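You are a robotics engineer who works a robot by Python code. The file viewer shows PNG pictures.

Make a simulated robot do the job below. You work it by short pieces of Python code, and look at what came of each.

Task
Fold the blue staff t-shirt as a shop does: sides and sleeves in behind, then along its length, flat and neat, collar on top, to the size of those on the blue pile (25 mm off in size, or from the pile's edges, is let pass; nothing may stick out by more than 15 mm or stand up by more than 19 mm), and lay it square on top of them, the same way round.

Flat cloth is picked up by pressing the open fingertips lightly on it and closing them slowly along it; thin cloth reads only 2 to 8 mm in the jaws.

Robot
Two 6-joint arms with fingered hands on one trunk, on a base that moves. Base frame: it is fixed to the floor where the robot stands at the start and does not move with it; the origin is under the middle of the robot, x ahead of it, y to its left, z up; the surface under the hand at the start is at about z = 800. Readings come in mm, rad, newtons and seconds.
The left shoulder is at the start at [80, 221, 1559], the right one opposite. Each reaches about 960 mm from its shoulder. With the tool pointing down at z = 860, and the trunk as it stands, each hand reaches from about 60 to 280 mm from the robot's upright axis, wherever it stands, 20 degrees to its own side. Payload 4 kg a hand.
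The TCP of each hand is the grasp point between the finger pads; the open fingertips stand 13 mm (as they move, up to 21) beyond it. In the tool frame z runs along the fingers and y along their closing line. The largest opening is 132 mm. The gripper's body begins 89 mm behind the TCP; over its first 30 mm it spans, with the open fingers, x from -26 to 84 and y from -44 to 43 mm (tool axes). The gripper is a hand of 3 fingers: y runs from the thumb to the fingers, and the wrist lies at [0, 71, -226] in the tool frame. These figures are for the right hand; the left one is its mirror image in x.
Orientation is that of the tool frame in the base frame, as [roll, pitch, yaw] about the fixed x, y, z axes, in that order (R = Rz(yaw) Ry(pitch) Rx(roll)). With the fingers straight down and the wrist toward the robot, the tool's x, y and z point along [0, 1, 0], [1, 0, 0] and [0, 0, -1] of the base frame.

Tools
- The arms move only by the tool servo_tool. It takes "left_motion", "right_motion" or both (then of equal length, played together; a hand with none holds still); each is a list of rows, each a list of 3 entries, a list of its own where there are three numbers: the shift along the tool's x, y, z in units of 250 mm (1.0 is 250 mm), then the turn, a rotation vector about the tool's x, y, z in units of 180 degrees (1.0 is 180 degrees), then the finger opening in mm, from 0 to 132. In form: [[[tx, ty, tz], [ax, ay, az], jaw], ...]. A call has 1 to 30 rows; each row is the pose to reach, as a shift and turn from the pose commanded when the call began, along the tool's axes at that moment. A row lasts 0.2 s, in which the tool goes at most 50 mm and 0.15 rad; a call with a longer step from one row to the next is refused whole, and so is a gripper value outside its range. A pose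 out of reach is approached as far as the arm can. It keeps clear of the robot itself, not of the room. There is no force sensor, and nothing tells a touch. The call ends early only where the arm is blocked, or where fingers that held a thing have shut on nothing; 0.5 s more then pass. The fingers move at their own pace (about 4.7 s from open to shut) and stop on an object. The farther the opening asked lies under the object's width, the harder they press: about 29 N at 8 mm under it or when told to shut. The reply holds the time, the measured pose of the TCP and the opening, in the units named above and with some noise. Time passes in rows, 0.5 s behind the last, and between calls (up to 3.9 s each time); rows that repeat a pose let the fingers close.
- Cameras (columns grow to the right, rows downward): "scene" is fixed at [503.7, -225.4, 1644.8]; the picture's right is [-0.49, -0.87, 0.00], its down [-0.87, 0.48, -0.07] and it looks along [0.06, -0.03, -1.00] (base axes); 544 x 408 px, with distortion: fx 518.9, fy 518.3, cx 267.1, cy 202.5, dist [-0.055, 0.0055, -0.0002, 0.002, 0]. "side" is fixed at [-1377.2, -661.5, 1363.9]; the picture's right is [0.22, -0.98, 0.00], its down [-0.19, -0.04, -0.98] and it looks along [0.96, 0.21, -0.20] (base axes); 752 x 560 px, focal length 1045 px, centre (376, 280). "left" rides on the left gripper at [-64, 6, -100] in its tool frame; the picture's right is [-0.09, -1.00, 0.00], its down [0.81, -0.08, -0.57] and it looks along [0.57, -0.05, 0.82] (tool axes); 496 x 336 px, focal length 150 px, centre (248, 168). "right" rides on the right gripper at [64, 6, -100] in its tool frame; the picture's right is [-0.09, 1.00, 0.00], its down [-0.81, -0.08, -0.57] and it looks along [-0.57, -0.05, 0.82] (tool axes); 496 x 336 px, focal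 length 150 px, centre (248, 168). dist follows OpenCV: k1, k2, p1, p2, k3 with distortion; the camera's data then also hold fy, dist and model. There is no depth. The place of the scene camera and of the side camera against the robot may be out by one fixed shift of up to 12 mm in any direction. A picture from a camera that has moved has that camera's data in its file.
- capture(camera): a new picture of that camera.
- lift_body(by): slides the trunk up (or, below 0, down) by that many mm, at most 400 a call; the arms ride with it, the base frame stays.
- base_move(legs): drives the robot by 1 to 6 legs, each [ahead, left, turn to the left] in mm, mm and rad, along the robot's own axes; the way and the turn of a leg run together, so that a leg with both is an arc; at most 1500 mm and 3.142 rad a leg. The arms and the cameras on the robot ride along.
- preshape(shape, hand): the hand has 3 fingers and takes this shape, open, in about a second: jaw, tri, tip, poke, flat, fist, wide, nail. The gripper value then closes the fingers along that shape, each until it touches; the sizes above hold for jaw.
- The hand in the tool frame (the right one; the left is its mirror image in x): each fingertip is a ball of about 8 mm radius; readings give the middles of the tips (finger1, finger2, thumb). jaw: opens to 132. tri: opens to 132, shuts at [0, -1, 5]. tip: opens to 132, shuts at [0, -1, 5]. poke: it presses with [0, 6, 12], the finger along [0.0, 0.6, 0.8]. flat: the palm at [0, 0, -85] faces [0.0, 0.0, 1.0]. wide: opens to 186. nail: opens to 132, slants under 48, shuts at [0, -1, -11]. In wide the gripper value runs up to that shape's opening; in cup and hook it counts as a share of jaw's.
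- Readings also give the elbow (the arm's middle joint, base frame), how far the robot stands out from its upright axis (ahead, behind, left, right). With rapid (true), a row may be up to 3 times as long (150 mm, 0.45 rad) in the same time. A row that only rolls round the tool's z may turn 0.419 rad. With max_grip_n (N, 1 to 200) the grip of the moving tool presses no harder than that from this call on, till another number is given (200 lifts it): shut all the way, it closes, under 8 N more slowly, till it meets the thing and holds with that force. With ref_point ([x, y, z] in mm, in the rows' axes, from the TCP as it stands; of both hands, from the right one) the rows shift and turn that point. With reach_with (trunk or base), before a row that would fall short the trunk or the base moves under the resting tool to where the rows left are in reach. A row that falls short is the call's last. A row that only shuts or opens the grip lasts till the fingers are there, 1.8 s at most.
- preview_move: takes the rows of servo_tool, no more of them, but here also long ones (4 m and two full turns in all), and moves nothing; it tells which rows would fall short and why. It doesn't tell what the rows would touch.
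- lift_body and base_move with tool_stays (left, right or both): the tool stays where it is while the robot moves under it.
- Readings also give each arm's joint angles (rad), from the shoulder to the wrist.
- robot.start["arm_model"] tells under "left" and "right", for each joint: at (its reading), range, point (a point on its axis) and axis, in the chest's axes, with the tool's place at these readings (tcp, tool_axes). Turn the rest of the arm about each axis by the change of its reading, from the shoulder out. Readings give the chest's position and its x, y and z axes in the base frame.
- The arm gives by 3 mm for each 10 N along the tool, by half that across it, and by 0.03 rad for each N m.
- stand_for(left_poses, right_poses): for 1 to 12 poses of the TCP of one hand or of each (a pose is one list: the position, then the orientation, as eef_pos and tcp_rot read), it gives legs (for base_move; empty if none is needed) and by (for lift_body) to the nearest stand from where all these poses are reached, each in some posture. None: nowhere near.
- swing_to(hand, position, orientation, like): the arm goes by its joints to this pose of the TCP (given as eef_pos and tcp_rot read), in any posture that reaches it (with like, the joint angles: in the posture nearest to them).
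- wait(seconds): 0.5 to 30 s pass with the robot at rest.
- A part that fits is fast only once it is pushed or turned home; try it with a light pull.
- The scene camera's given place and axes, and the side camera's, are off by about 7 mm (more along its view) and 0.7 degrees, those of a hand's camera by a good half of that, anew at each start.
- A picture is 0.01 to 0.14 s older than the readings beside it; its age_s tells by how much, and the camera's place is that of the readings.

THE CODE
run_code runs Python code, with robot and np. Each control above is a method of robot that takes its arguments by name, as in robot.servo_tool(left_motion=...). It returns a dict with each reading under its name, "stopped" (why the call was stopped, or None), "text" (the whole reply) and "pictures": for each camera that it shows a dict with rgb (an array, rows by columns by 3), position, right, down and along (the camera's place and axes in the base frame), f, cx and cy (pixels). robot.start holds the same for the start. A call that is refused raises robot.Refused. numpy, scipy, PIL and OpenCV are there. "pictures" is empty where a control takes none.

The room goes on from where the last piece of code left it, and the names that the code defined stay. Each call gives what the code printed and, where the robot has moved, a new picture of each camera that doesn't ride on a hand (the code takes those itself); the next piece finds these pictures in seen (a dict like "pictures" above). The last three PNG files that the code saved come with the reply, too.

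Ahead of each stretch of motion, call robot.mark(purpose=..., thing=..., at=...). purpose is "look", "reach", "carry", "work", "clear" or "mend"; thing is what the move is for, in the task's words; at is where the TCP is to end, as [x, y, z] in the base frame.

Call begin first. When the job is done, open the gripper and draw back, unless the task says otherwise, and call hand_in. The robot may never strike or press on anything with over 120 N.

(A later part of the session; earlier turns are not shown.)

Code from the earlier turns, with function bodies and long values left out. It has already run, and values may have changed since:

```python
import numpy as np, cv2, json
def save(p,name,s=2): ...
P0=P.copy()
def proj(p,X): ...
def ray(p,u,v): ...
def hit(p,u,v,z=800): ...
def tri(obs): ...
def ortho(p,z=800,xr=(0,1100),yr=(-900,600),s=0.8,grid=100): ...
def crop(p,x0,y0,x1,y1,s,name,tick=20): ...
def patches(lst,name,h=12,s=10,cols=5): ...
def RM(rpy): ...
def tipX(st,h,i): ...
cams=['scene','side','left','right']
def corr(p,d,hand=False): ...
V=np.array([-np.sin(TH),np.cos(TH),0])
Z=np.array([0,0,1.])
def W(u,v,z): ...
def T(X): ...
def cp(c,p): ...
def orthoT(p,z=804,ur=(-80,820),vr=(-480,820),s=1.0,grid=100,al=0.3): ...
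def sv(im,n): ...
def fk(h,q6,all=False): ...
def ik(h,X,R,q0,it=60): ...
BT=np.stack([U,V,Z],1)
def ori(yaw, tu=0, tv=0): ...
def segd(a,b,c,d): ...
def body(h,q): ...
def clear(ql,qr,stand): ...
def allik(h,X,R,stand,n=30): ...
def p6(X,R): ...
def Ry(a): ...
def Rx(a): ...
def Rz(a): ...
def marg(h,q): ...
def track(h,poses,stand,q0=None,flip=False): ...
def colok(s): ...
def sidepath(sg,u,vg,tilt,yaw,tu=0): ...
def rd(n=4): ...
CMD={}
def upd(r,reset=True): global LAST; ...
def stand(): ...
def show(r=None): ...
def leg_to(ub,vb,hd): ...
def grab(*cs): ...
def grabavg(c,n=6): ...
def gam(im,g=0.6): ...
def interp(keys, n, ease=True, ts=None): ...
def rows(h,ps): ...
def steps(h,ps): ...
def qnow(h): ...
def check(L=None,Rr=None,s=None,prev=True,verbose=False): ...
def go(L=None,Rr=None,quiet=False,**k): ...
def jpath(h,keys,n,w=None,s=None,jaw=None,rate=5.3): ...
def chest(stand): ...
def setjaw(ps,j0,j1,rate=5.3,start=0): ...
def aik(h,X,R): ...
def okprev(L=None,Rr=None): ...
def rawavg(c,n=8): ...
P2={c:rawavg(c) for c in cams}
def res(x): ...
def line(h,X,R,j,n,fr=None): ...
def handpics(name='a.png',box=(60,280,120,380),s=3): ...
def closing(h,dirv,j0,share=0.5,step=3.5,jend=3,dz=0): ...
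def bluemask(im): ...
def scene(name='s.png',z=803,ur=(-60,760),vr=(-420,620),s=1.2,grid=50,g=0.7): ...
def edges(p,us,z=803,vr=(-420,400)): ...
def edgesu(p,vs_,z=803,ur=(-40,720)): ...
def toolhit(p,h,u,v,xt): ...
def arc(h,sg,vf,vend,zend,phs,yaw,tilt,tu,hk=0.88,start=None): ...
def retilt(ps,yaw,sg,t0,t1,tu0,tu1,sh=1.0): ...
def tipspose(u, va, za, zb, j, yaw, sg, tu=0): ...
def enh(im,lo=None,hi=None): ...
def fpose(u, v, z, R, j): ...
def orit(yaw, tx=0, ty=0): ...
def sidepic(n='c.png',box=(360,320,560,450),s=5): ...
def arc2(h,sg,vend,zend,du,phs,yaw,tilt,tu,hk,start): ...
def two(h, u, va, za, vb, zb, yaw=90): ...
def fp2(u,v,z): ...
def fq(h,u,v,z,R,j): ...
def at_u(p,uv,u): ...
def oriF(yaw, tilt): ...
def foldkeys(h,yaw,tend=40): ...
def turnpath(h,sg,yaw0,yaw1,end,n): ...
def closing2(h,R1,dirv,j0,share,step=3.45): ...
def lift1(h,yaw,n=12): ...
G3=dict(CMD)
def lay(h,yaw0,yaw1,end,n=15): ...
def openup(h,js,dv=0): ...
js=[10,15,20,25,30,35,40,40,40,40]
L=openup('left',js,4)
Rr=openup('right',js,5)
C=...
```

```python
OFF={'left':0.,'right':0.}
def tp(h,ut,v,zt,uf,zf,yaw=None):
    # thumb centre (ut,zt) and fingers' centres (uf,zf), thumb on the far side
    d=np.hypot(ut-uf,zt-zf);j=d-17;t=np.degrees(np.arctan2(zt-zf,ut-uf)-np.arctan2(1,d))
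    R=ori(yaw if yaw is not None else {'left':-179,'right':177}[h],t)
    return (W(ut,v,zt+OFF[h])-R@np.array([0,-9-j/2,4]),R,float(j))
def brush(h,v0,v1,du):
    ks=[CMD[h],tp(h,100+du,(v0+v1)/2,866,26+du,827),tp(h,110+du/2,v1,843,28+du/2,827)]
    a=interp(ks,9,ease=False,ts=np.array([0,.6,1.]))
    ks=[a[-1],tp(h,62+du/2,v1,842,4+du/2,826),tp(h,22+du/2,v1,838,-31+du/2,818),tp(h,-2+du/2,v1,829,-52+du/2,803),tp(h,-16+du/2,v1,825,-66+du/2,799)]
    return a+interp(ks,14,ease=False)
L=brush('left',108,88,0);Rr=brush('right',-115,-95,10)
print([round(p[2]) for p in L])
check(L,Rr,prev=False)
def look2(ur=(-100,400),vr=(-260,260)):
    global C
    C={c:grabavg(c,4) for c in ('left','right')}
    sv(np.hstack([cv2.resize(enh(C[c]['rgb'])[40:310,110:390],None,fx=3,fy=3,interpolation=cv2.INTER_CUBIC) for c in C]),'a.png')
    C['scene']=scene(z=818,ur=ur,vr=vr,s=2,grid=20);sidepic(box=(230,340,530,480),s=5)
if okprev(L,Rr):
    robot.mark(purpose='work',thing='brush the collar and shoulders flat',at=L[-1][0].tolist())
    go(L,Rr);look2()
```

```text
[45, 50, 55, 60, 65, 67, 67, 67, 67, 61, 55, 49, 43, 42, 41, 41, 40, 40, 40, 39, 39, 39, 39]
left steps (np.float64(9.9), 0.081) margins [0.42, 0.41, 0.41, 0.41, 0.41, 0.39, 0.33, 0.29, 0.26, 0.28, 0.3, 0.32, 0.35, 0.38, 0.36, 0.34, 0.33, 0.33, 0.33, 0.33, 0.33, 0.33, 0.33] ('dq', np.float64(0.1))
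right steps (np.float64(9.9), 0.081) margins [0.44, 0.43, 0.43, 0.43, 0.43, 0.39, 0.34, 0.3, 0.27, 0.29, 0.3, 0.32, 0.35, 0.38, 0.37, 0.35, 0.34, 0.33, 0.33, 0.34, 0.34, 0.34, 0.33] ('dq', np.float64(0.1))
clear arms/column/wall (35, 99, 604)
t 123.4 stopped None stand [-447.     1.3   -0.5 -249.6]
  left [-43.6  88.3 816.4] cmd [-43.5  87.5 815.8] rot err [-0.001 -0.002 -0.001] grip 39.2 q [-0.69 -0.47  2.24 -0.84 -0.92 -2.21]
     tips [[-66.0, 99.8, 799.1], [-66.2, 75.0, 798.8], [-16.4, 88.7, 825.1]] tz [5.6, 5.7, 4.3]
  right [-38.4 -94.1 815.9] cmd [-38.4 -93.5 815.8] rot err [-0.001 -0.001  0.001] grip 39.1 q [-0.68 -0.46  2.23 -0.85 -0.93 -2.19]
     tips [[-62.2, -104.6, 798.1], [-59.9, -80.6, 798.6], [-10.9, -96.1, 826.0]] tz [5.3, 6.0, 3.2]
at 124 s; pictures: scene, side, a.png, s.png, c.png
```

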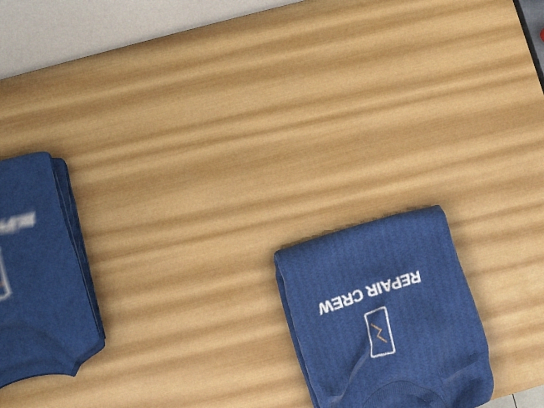

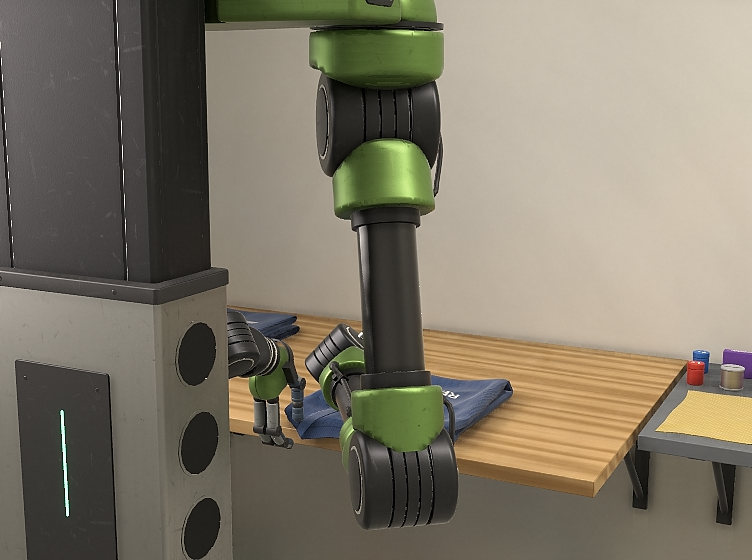

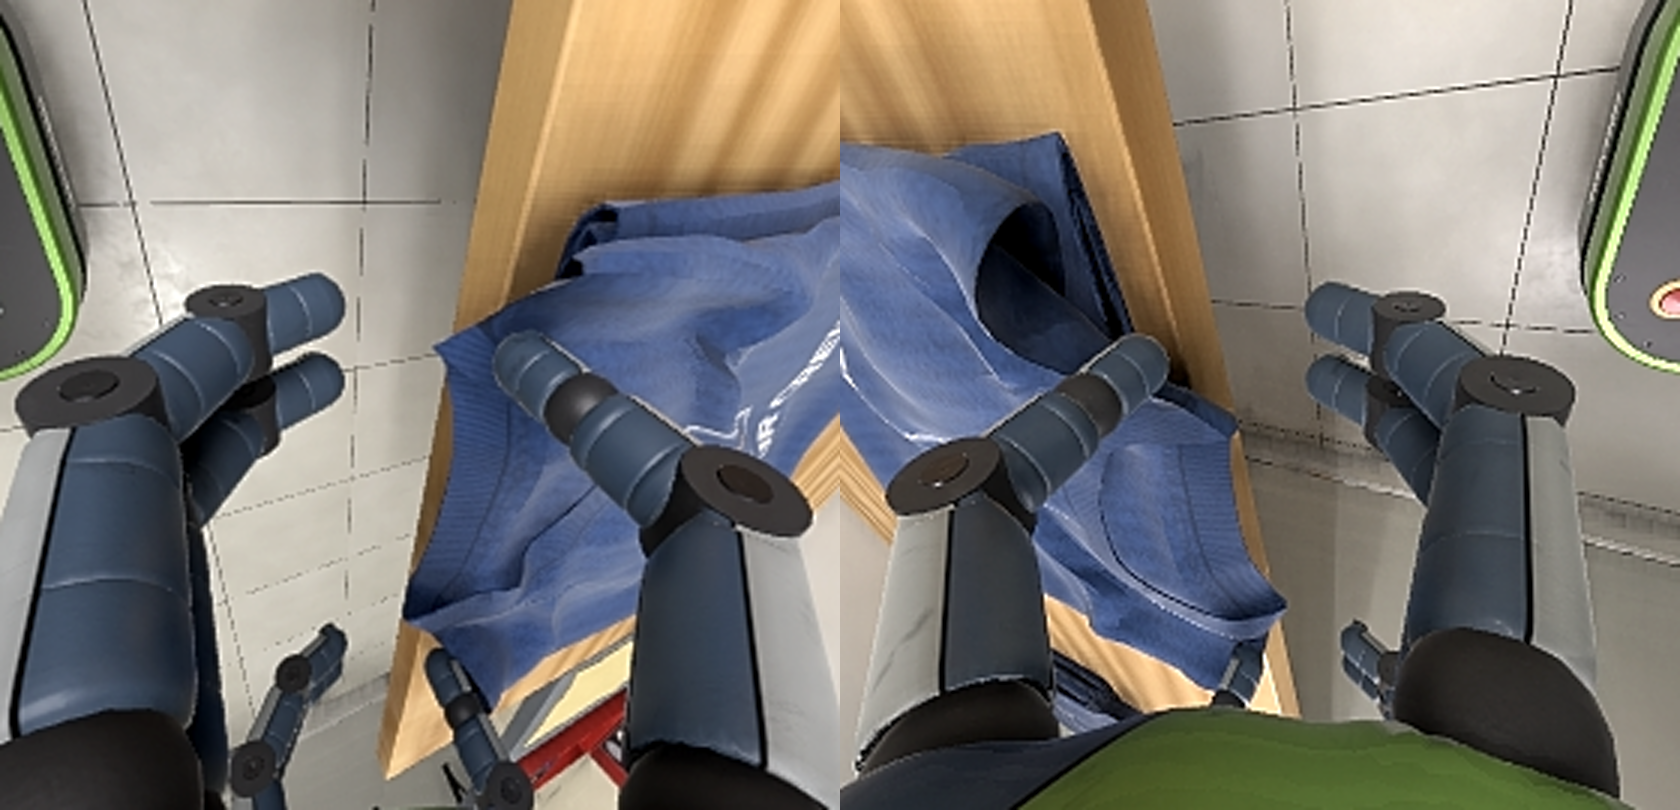

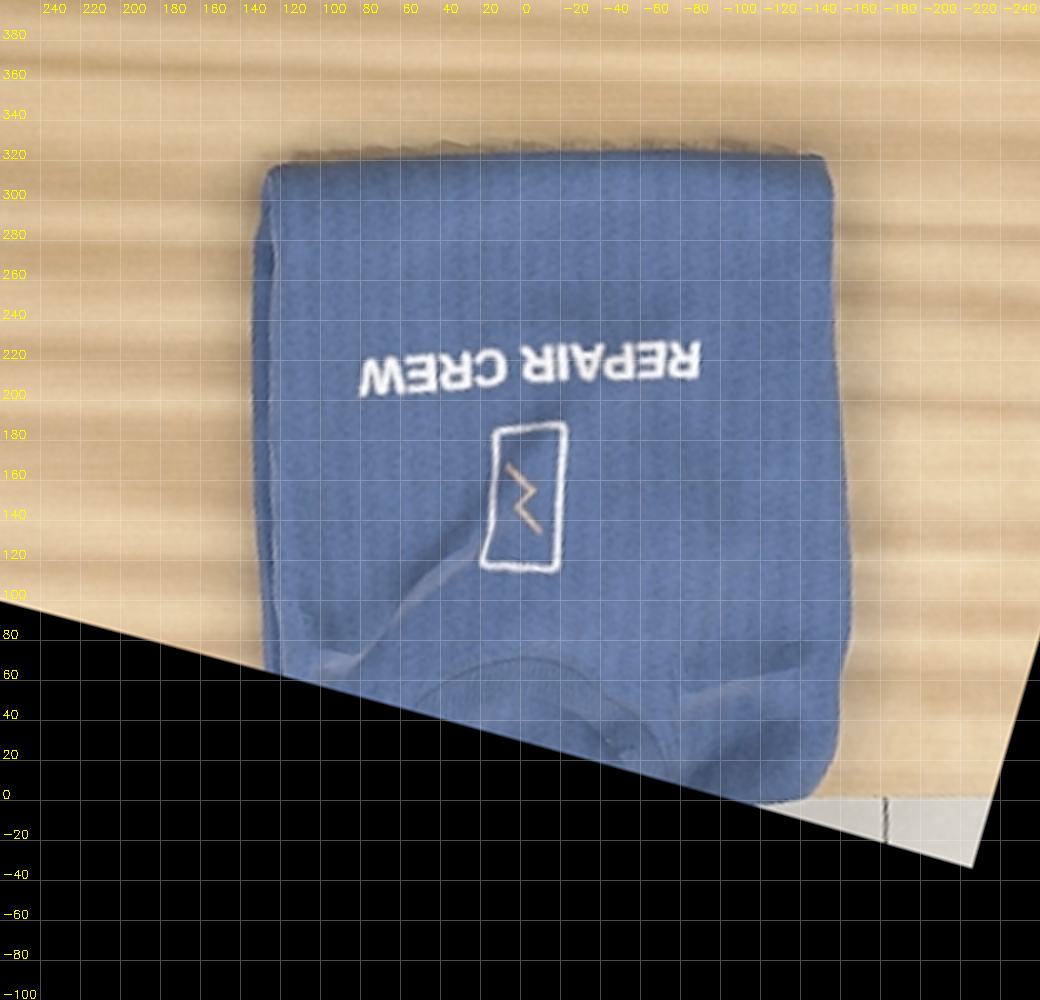

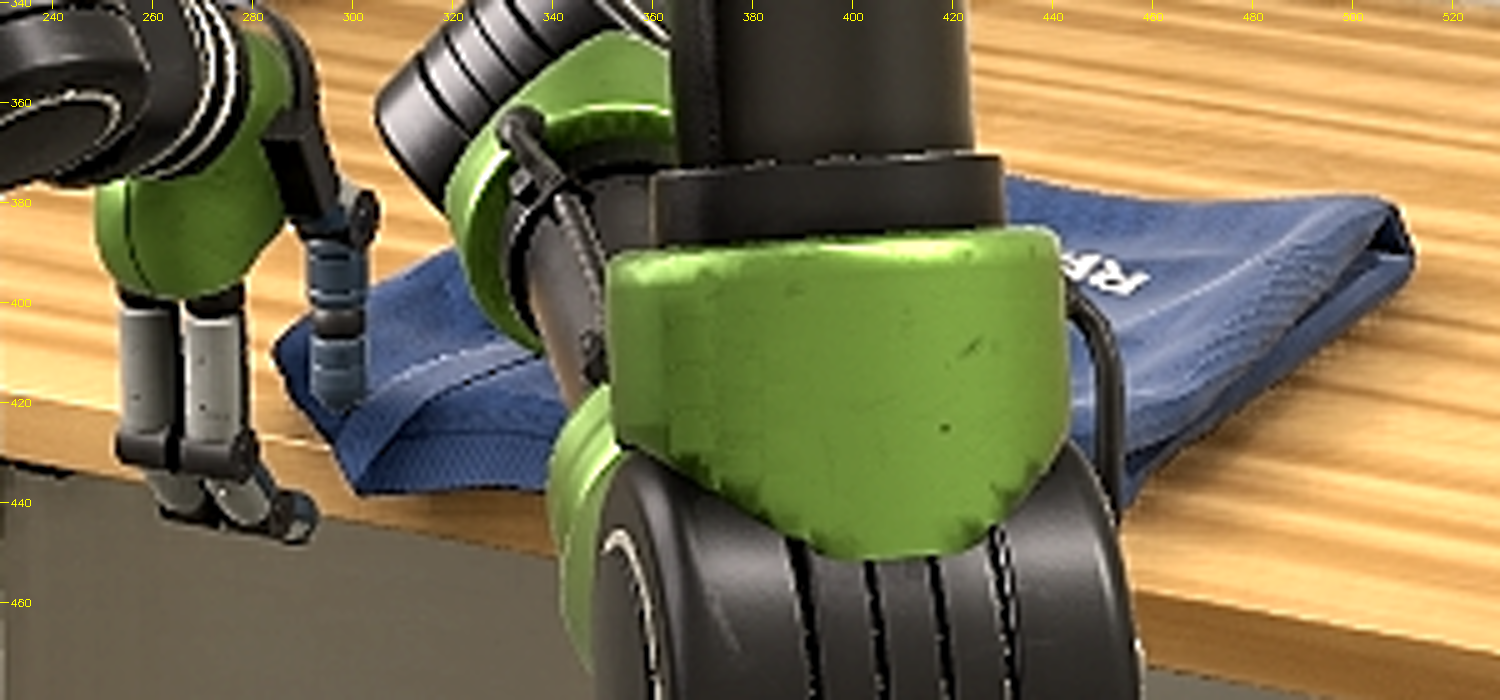

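```python
S0=cp('side',P0['side']);S1=cp('side',P2['side'])
print('room corner',[at_u(S0,uv,715) for uv in [(209.5,100),(209.5,280)]])
print('table left edge',[T(hit(S1,*uv,800)).round() for uv in [(0,370.5),(60,351.5),(100,338.5)]])
L0=cp('left',P0['left']);L2=cp('left',P2['left']);R2=cp('right',P2['right'])
print([T(hit(L0,*uv,800)).round() for uv in [(296,245),(200,228)]],[T(hit(L2,*uv,800)).round() for uv in [(0,87),(104,221)]],T(hit(R2,8,146,800)).round())
print('floor/wall',[T(hit(R2,*uv,0)).round() for uv in [(186,133),(200,175),(216,226)]])
a=orthoT(L2,z=832,ur=(170,620),vr=(380,780),s=1.5,grid=20,al=0.12);b=orthoT(C['scene'],z=832,ur=(170,620),vr=(380,780),s=1.5,grid=20,al=0.12);c=orthoT(L0,z=832,ur=(170,620),vr=(380,780),s=1.5,grid=20,al=0.12)
sv(gam(np.hstack([a,b,c])),'a.png')
crop(dict(rgb=P2['right']['rgb']),0,100,260,336,4,'b.png')
```

```text
room corner [array([ 715. ,  762.1, 1300.1]), array([715. , 776. , 858.2])]
table left edge [array([ 25., 776., 800.]), array([185., 774., 800.]), array([307., 775., 800.])]
[array([ -4., 769., 800.]), array([403., 774., 800.])] [array([485., 782., 800.]), array([ 80., 778., 800.])] [ -7. 775. 800.]
floor/wall [array([-299.,  717.,    0.]), array([-712.,  720.,    0.]), array([-1507.,   737.,     0.])]
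at 124 s; pictures: a.png, b.png
```

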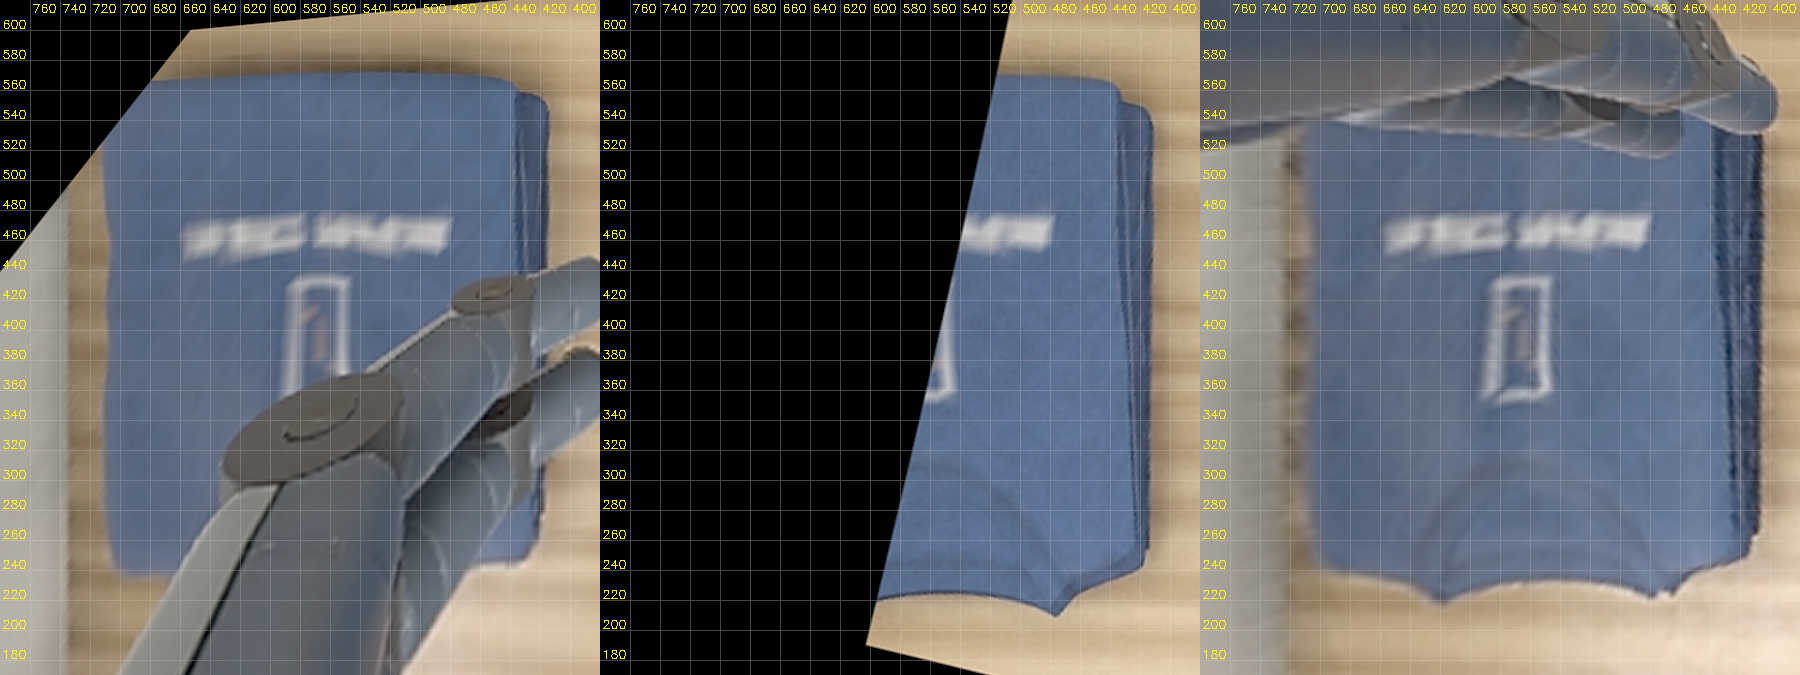

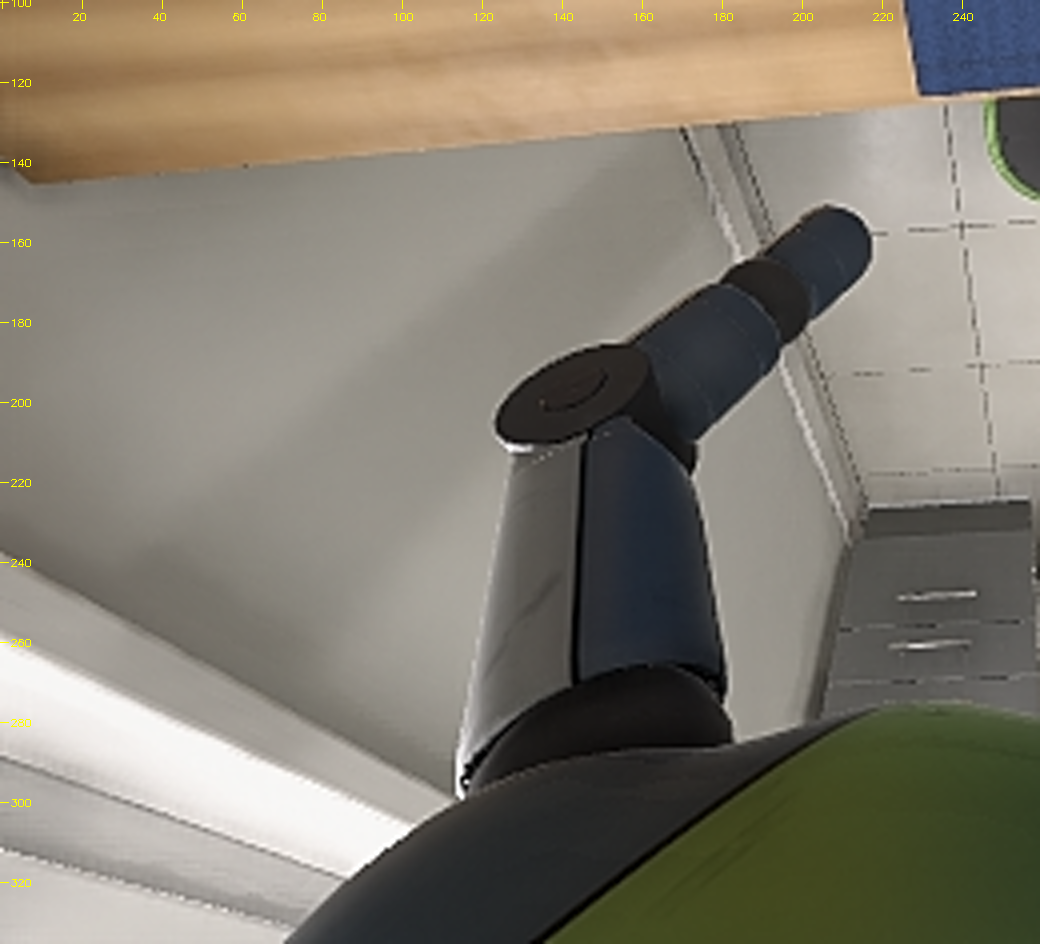

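```python
def slide(h,v):
    ks=[CMD[h],tp(h,5,v,848,-48,830),tp(h,60,v,845,3,846),tp(h,68,v,822,11,828),tp(h,68,v,812.5,11,818.5)]
    a=interp(ks,11)
    return a+[a[-1]]+[tp(h,68-d,v,812.5,11-d,818.5) for d in (3,9,17,26,35,44,51,56,58)]
L=slide('left',98);Rr=slide('right',-124)
check(L,Rr,prev=False)
if okprev(L,Rr):
    robot.mark(purpose='work',thing='slide the folded t-shirt to the table edge to take hold of it',at=L[-1][0].tolist())
    go(L,Rr);look2()
```

```text
Traceback (most recent call last):
  File "code16", line 24, in check
    t=track(h,[p[:2] for p in (ps or [CMD[h]]*n)],s,qnow(h));Q[h]=t
  File "code11", line 13, in track
    o=aik(h,Rc.T@(X-c),Rc.T@R)
  File "code21", line 4, in aik
    o=_a2(h,X,R)
  File "code19", line 6, in aik
    D=np.hypot(r,w[2]);c=(D*D-L1*L1-L2*L2)/(2*L1*L2)
                                    ~~^~~
TypeError: unsupported operand type(s) for *: 'dict' and 'dict'
at 124 s; pictures: none, as the robot has not moved
```

```python
L1,L2=377.,344.
check(L,Rr,prev=False)
if okprev(L,Rr):
    robot.mark(purpose='work',thing='slide the folded t-shirt to the table edge to take hold of it',at=L[-1][0].tolist())
    go(L,Rr);look2()
```

```text
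left steps (np.float64(16.1), 0.065) margins [0.31, 0.27, 0.26, 0.27, 0.3, 0.26, 0.22, 0.19, 0.17, 0.17, 0.18, 0.18, 0.18, 0.18, 0.19, 0.19, 0.2, 0.21, 0.22, 0.22, 0.22] ('dq', np.float64(0.13))
right steps (np.float64(17.7), 0.065) margins [0.31, 0.27, 0.24, 0.25, 0.26, 0.22, 0.18, 0.16, 0.14, 0.14, 0.14, 0.14, 0.14, 0.15, 0.15, 0.16, 0.16, 0.17, 0.17, 0.18, 0.18] ('dq', np.float64(0.16))
clear arms/column/wall (45, 98, 615)
t 128.3 stopped None stand [-447.     1.3   -0.5 -249.6]
  left [-16.2  98.  823.9] cmd [-18.4  97.5 820. ] rot err [ 0.013  0.002 -0.002] grip 38.9 q [-0.38 -0.08  2.13 -0.22 -1.5  -2.79]
     tips [[-43.9, 109.7, 822.4], [-44.7, 84.7, 821.3], [11.3, 98.4, 816.5]] tz [4.5, 5.7, 4.3]
  right [ -14.6 -122.3  825. ] cmd [ -18.4 -122.5  820. ] rot err [ 0.018 -0.004  0.002] grip 38.8 q [-0.33 -0.1   2.15 -0.22 -1.5  -2.81]
     tips [[-44.2, -132.8, 822.8], [-42.0, -108.8, 821.9], [13.7, -124.4, 818.2]] tz [5.3, 6.0, 3.8]
at 129 s; pictures: scene, side, a.png, s.png, c.png
```

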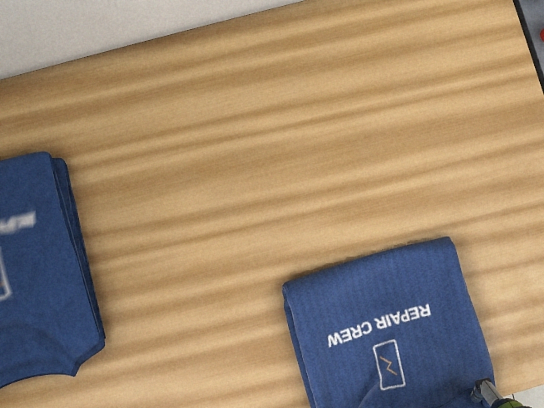

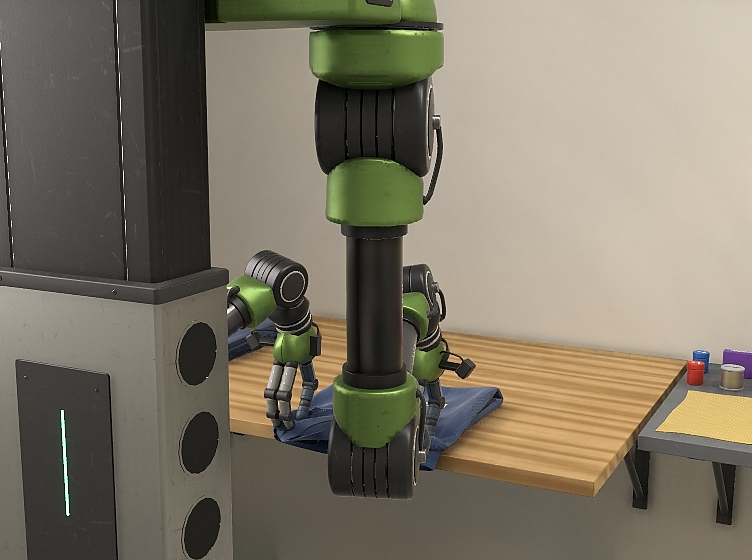

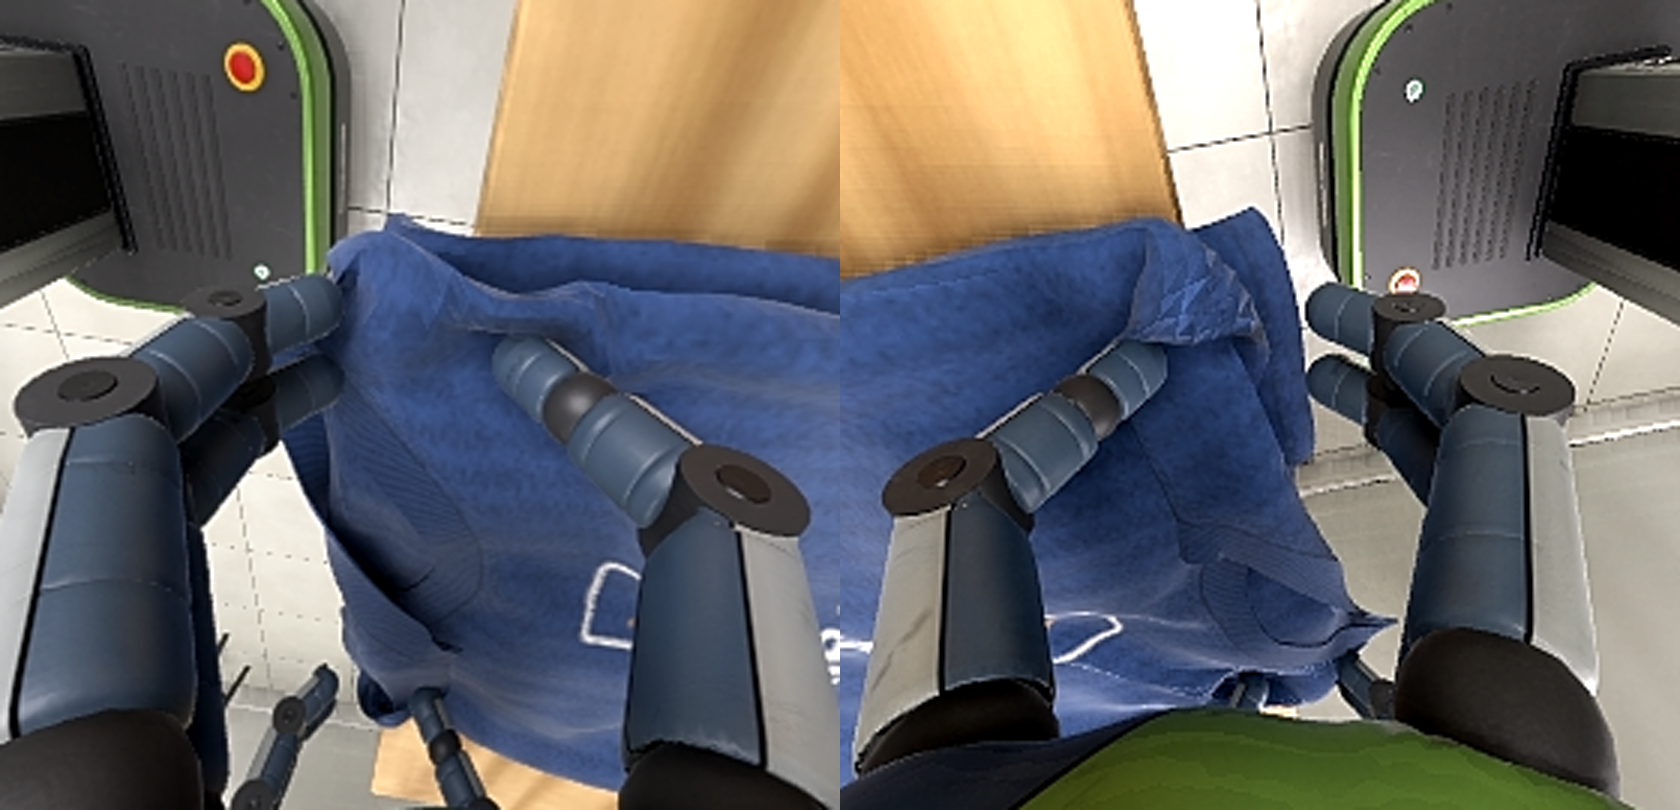

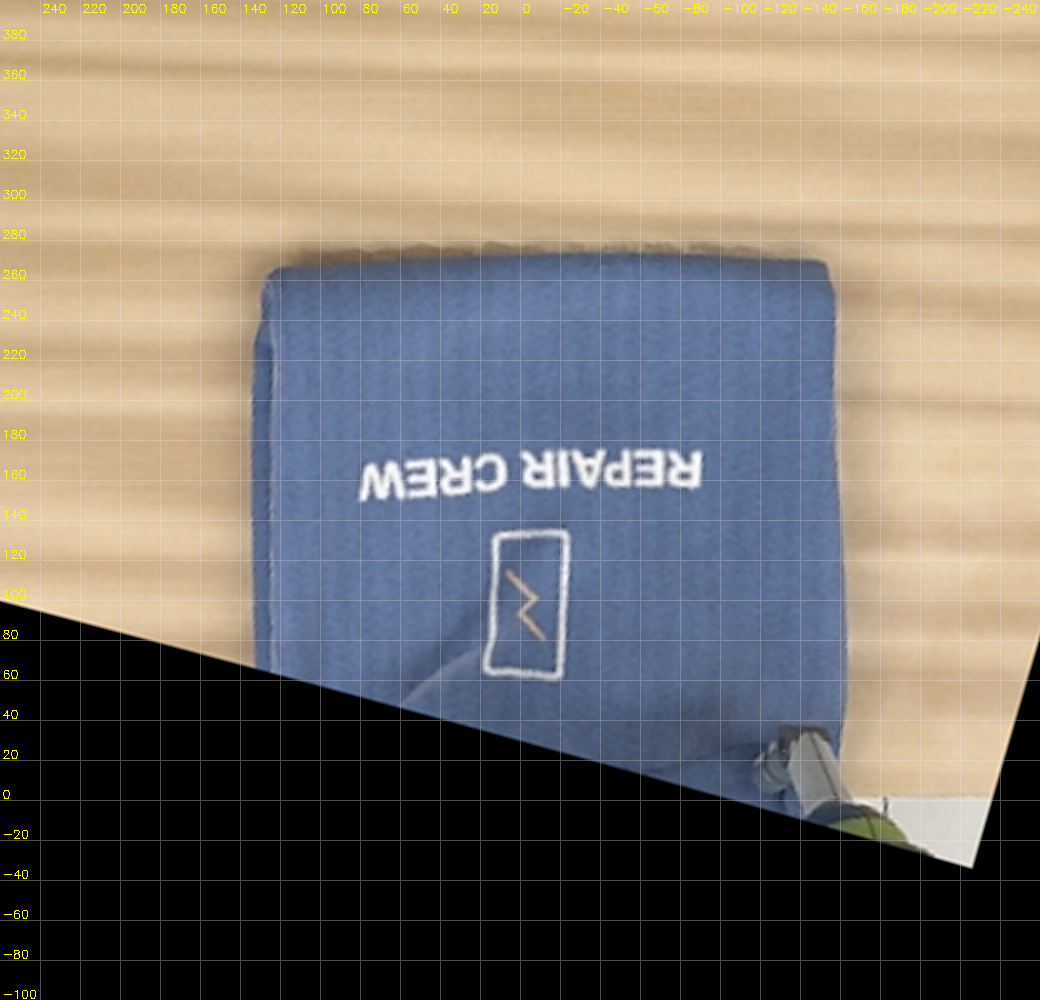

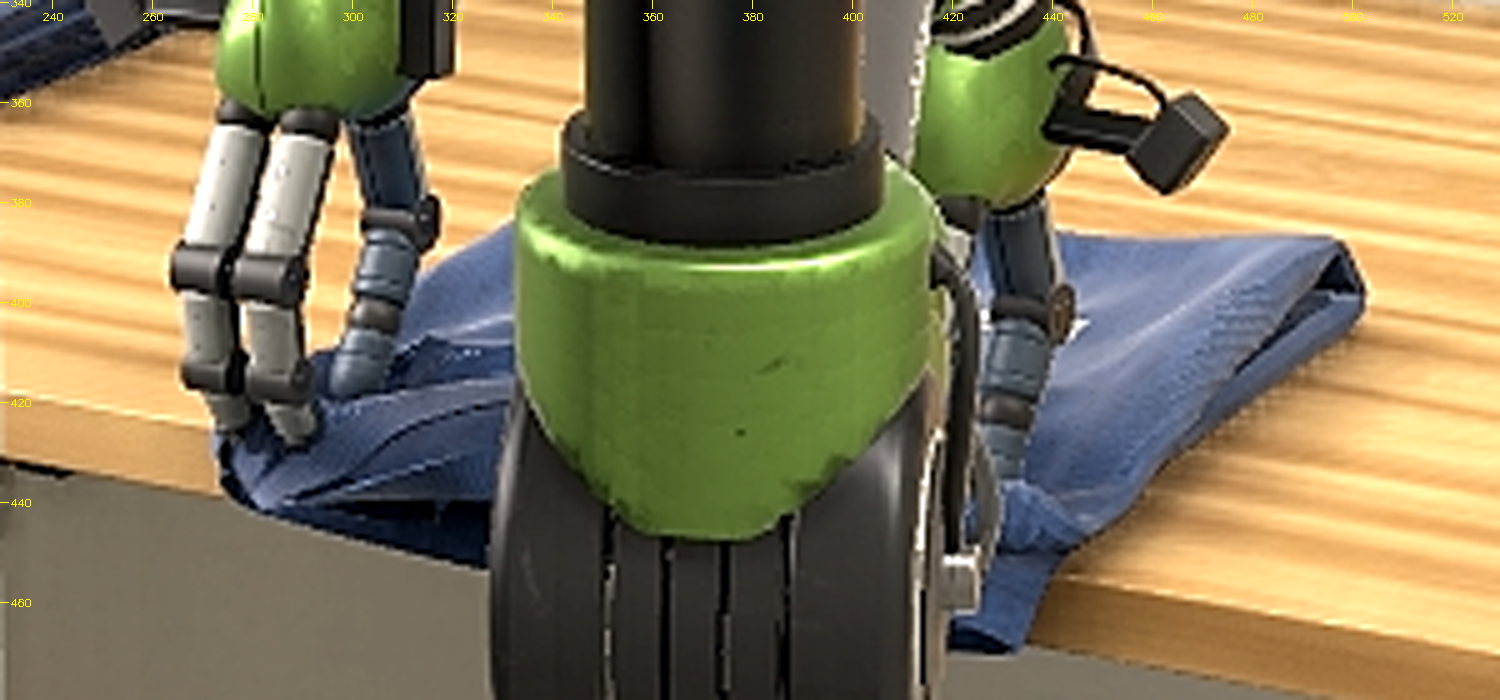

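```python
def cpose(h,u,v,z,t,j,yaw):
    # the point between the tips at (u,v,z)
    R=ori(yaw,t);return (W(u,v,z)-R[:,2]*3,R,float(j))
YL,YR=-168,178
def pre(h,v,yaw):
    X,R,j=CMD[h]
    return setjaw(interp([CMD[h],(X+Z*24,R,j),cpose(h,-62,v,842,22,60,yaw),cpose(h,-92,v,800,50,72,yaw)],14),40,72,4,start=2)
L=pre('left',92,YL);Rr=pre('right',-120,YR)
check(L,Rr,prev=False)
if okprev(L,Rr):
    robot.mark(purpose='reach',thing='collar end of the folded t-shirt',at=W(-20,92,803).tolist())
    go(L,Rr);look2()
```

```text
left steps (np.float64(15.1), 0.089) margins [0.21, 0.23, 0.29, 0.29, 0.25, 0.23, 0.22, 0.22, 0.24, 0.28, 0.34, 0.42, 0.49, 0.52] ('dq', np.float64(0.17))
right steps (np.float64(14.7), 0.086) margins [0.17, 0.17, 0.2, 0.24, 0.22, 0.19, 0.18, 0.18, 0.2, 0.24, 0.31, 0.38, 0.45, 0.45] ('dq', np.float64(0.22))
clear arms/column/wall (54, 99, 673)
t 132.8 stopped None stand [-447.     1.3   -0.5 -249.6]
  left [-95.2  92.8 802.3] cmd [-94.3  92.  801.9] rot err [0.004 0.003 0.001] grip 71.5 q [-1.2  -0.61  2.04 -1.6  -1.34 -1.26]
     tips [[-120.0, 95.2, 763.7], [-116.1, 72.4, 768.0], [-64.0, 101.9, 832.9]] tz [5.6, 5.9, 4.4]
  right [ -94.6 -120.8  802.4] cmd [ -94.3 -120.   801.9] rot err [-0.001 -0.001  0.002] grip 71.4 q [-1.09 -0.69  2.07 -1.66 -1.12 -1.33]
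     tips [[-119.1, -130.6, 765.2], [-117.1, -106.9, 765.0], [-62.4, -122.3, 834.7]] tz [5.2, 6.8, 3.9]
at 133 s; pictures: scene, side, a.png, s.png, c.png
```

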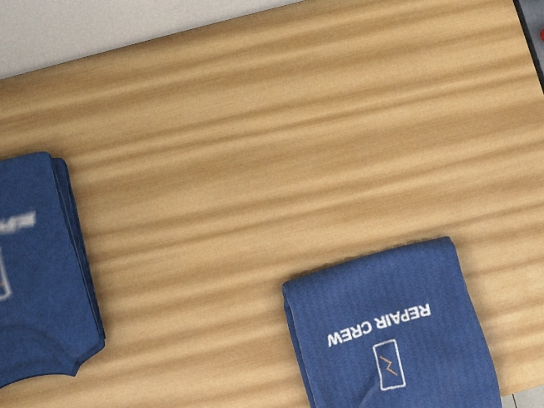

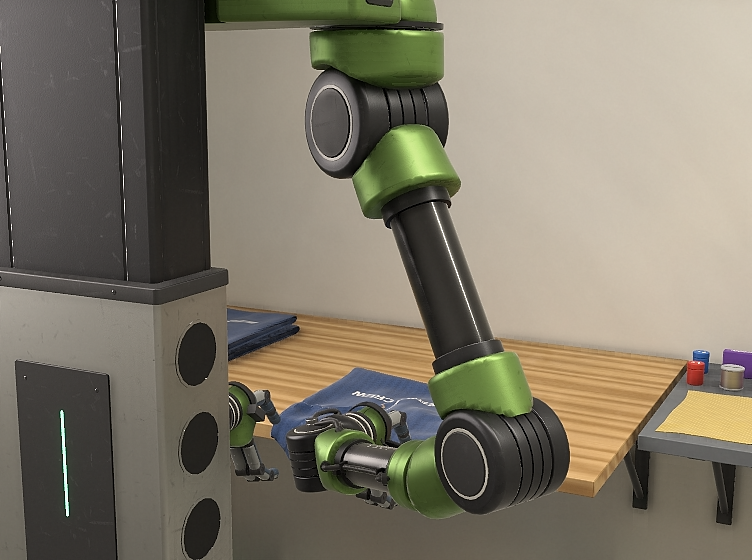

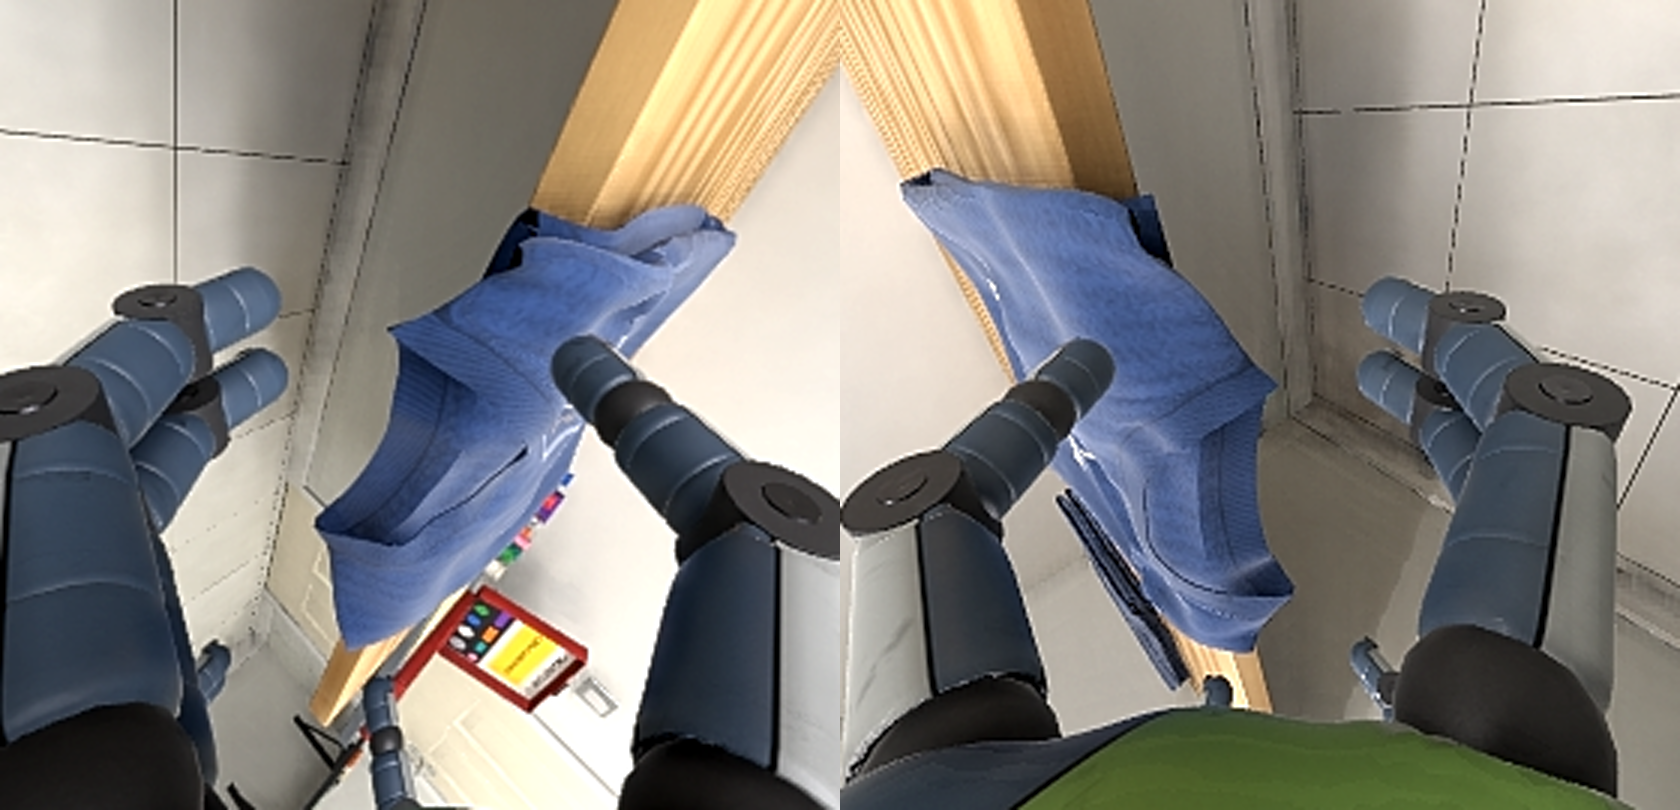

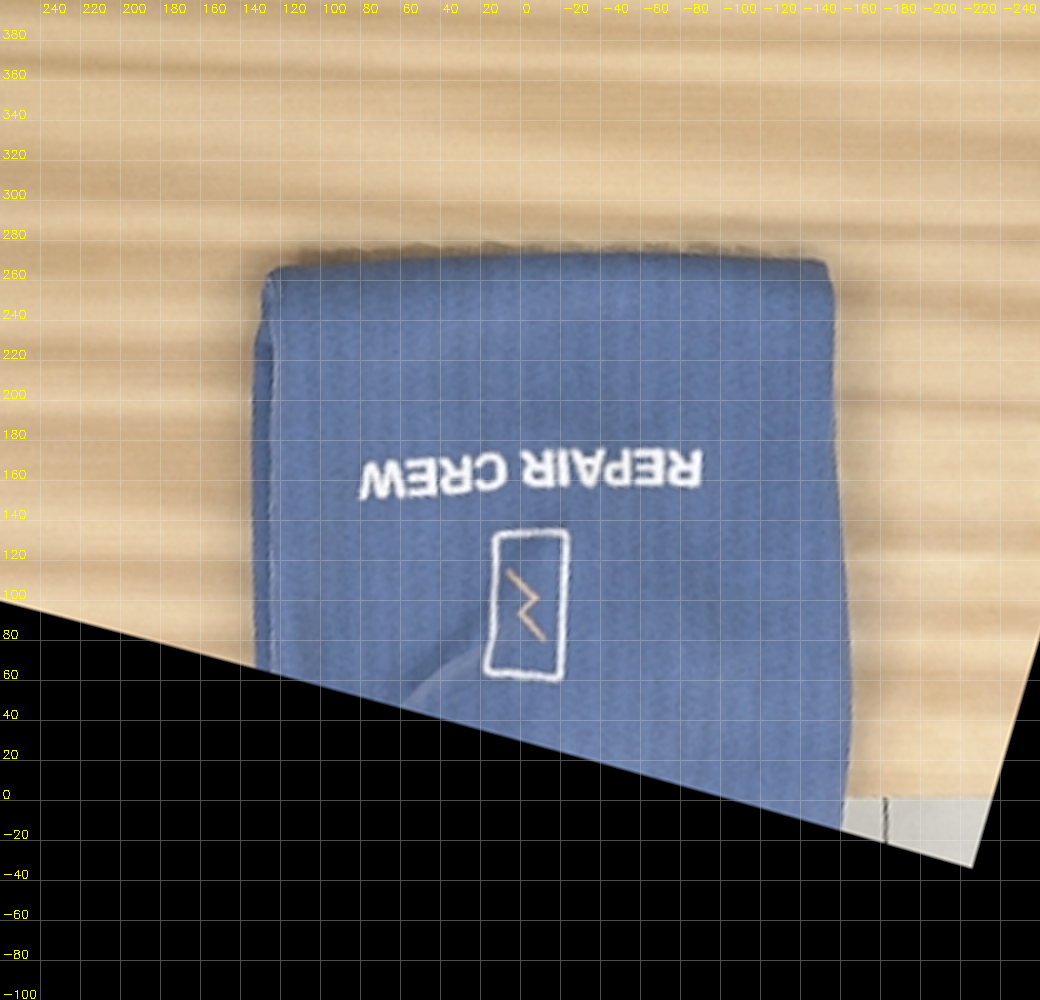

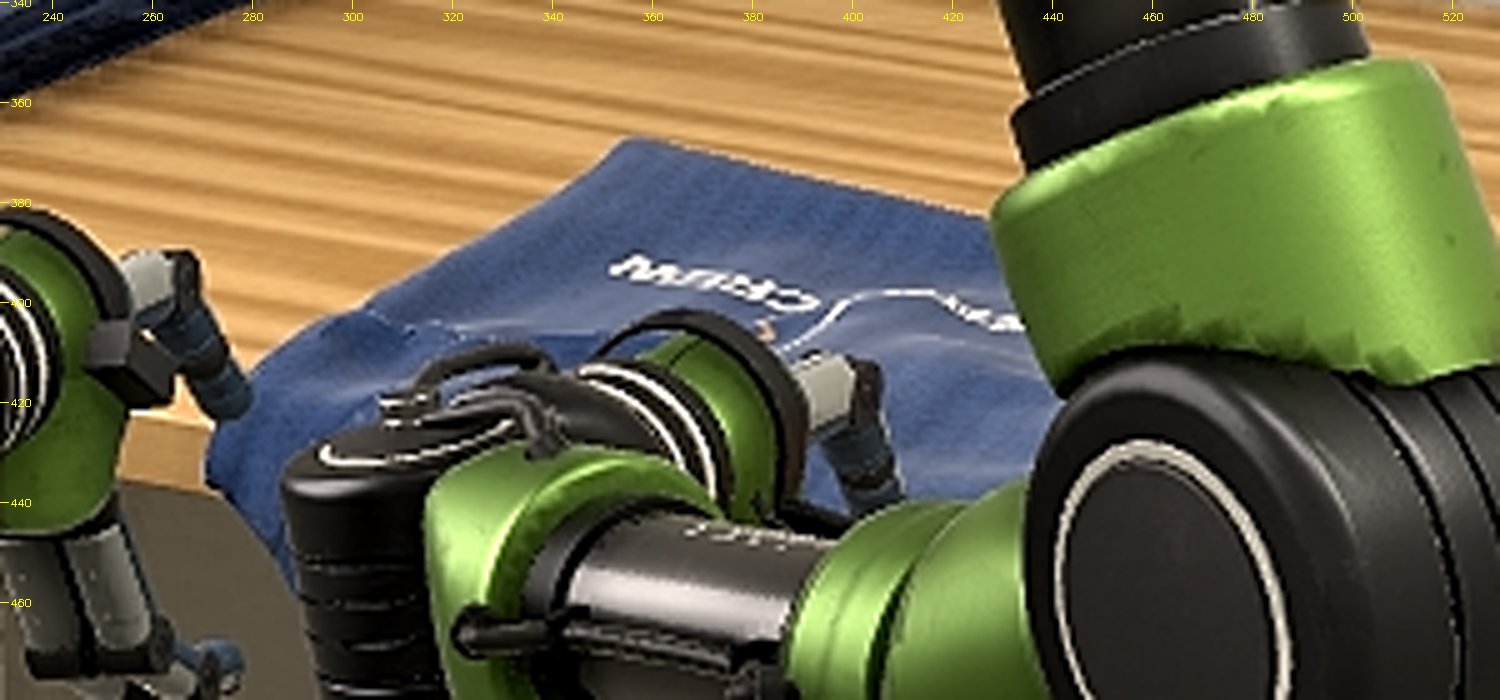

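```python
def at_v(p,uv,v):
    d=ray(p,*uv);o=T(p['position']);dd=BT.T@d;return (o+dd*(v-o[1])/dd[1]).round(1)
for n_,a,b in [('Ltip',(239.3,149),(261.7,237.3)),('Rtip',(215.3,214.7),(255.3,169.3)),('Lsh',(284,120),(248,257)),('Rsh',(225,255),(207.7,116))]:
    X,e=tri([(C['left'],*a),(C['right'],*b)]);print(n_,T(X).round(1),e)
print('hemL',at_v(C['left'],(287.3,109.3),130),at_v(C['left'],(271,132),90),'hemR',at_v(C['right'],(214.3,105.3),-155),at_v(C['right'],(220,128),-110))
print('edge',at_u(C['left'],(322,77),-4),at_u(C['left'],(301,77),-4),T(hit(C['left'],322,77,800)),T(hit(C['right'],185,77,800)))
crop(dict(rgb=enh(C['left']['rgb'])),220,90,370,180,8,'a.png',tick=10);crop(dict(rgb=enh(C['right']['rgb'])),120,85,270,185,8,'b.png',tick=10)
```

```text
Ltip [-62.1  75.9 768.9] [array([0.4, 0.1]), array([ 0.2, -0. ])]
Rtip [-51.9 -65.7 755.6] [array([0.6, 0.1]), array([ 0.7, -0.1])]
Lsh [-51.1 121.6 799.3] [array([1.3, 0.5]), array([ 0.6, -0.3])]
Rsh [ -45.8 -150.   799.6] [array([0.5, 0.2]), array([ 1.1, -0.3])]
hemL [-47. 130. 795.] [ -6.5  90.  770.5] hemR [ -34.4 -155.   785.6] [  21.8 -110.   756.8]
edge [ -4.  162.6 797.3] [ -4.  156.7 777. ] [-13.09012495 162.12775927 800.        ] [ -17.77796174 -182.47005055  800.        ]
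at 133 s; pictures: a.png, b.png
```

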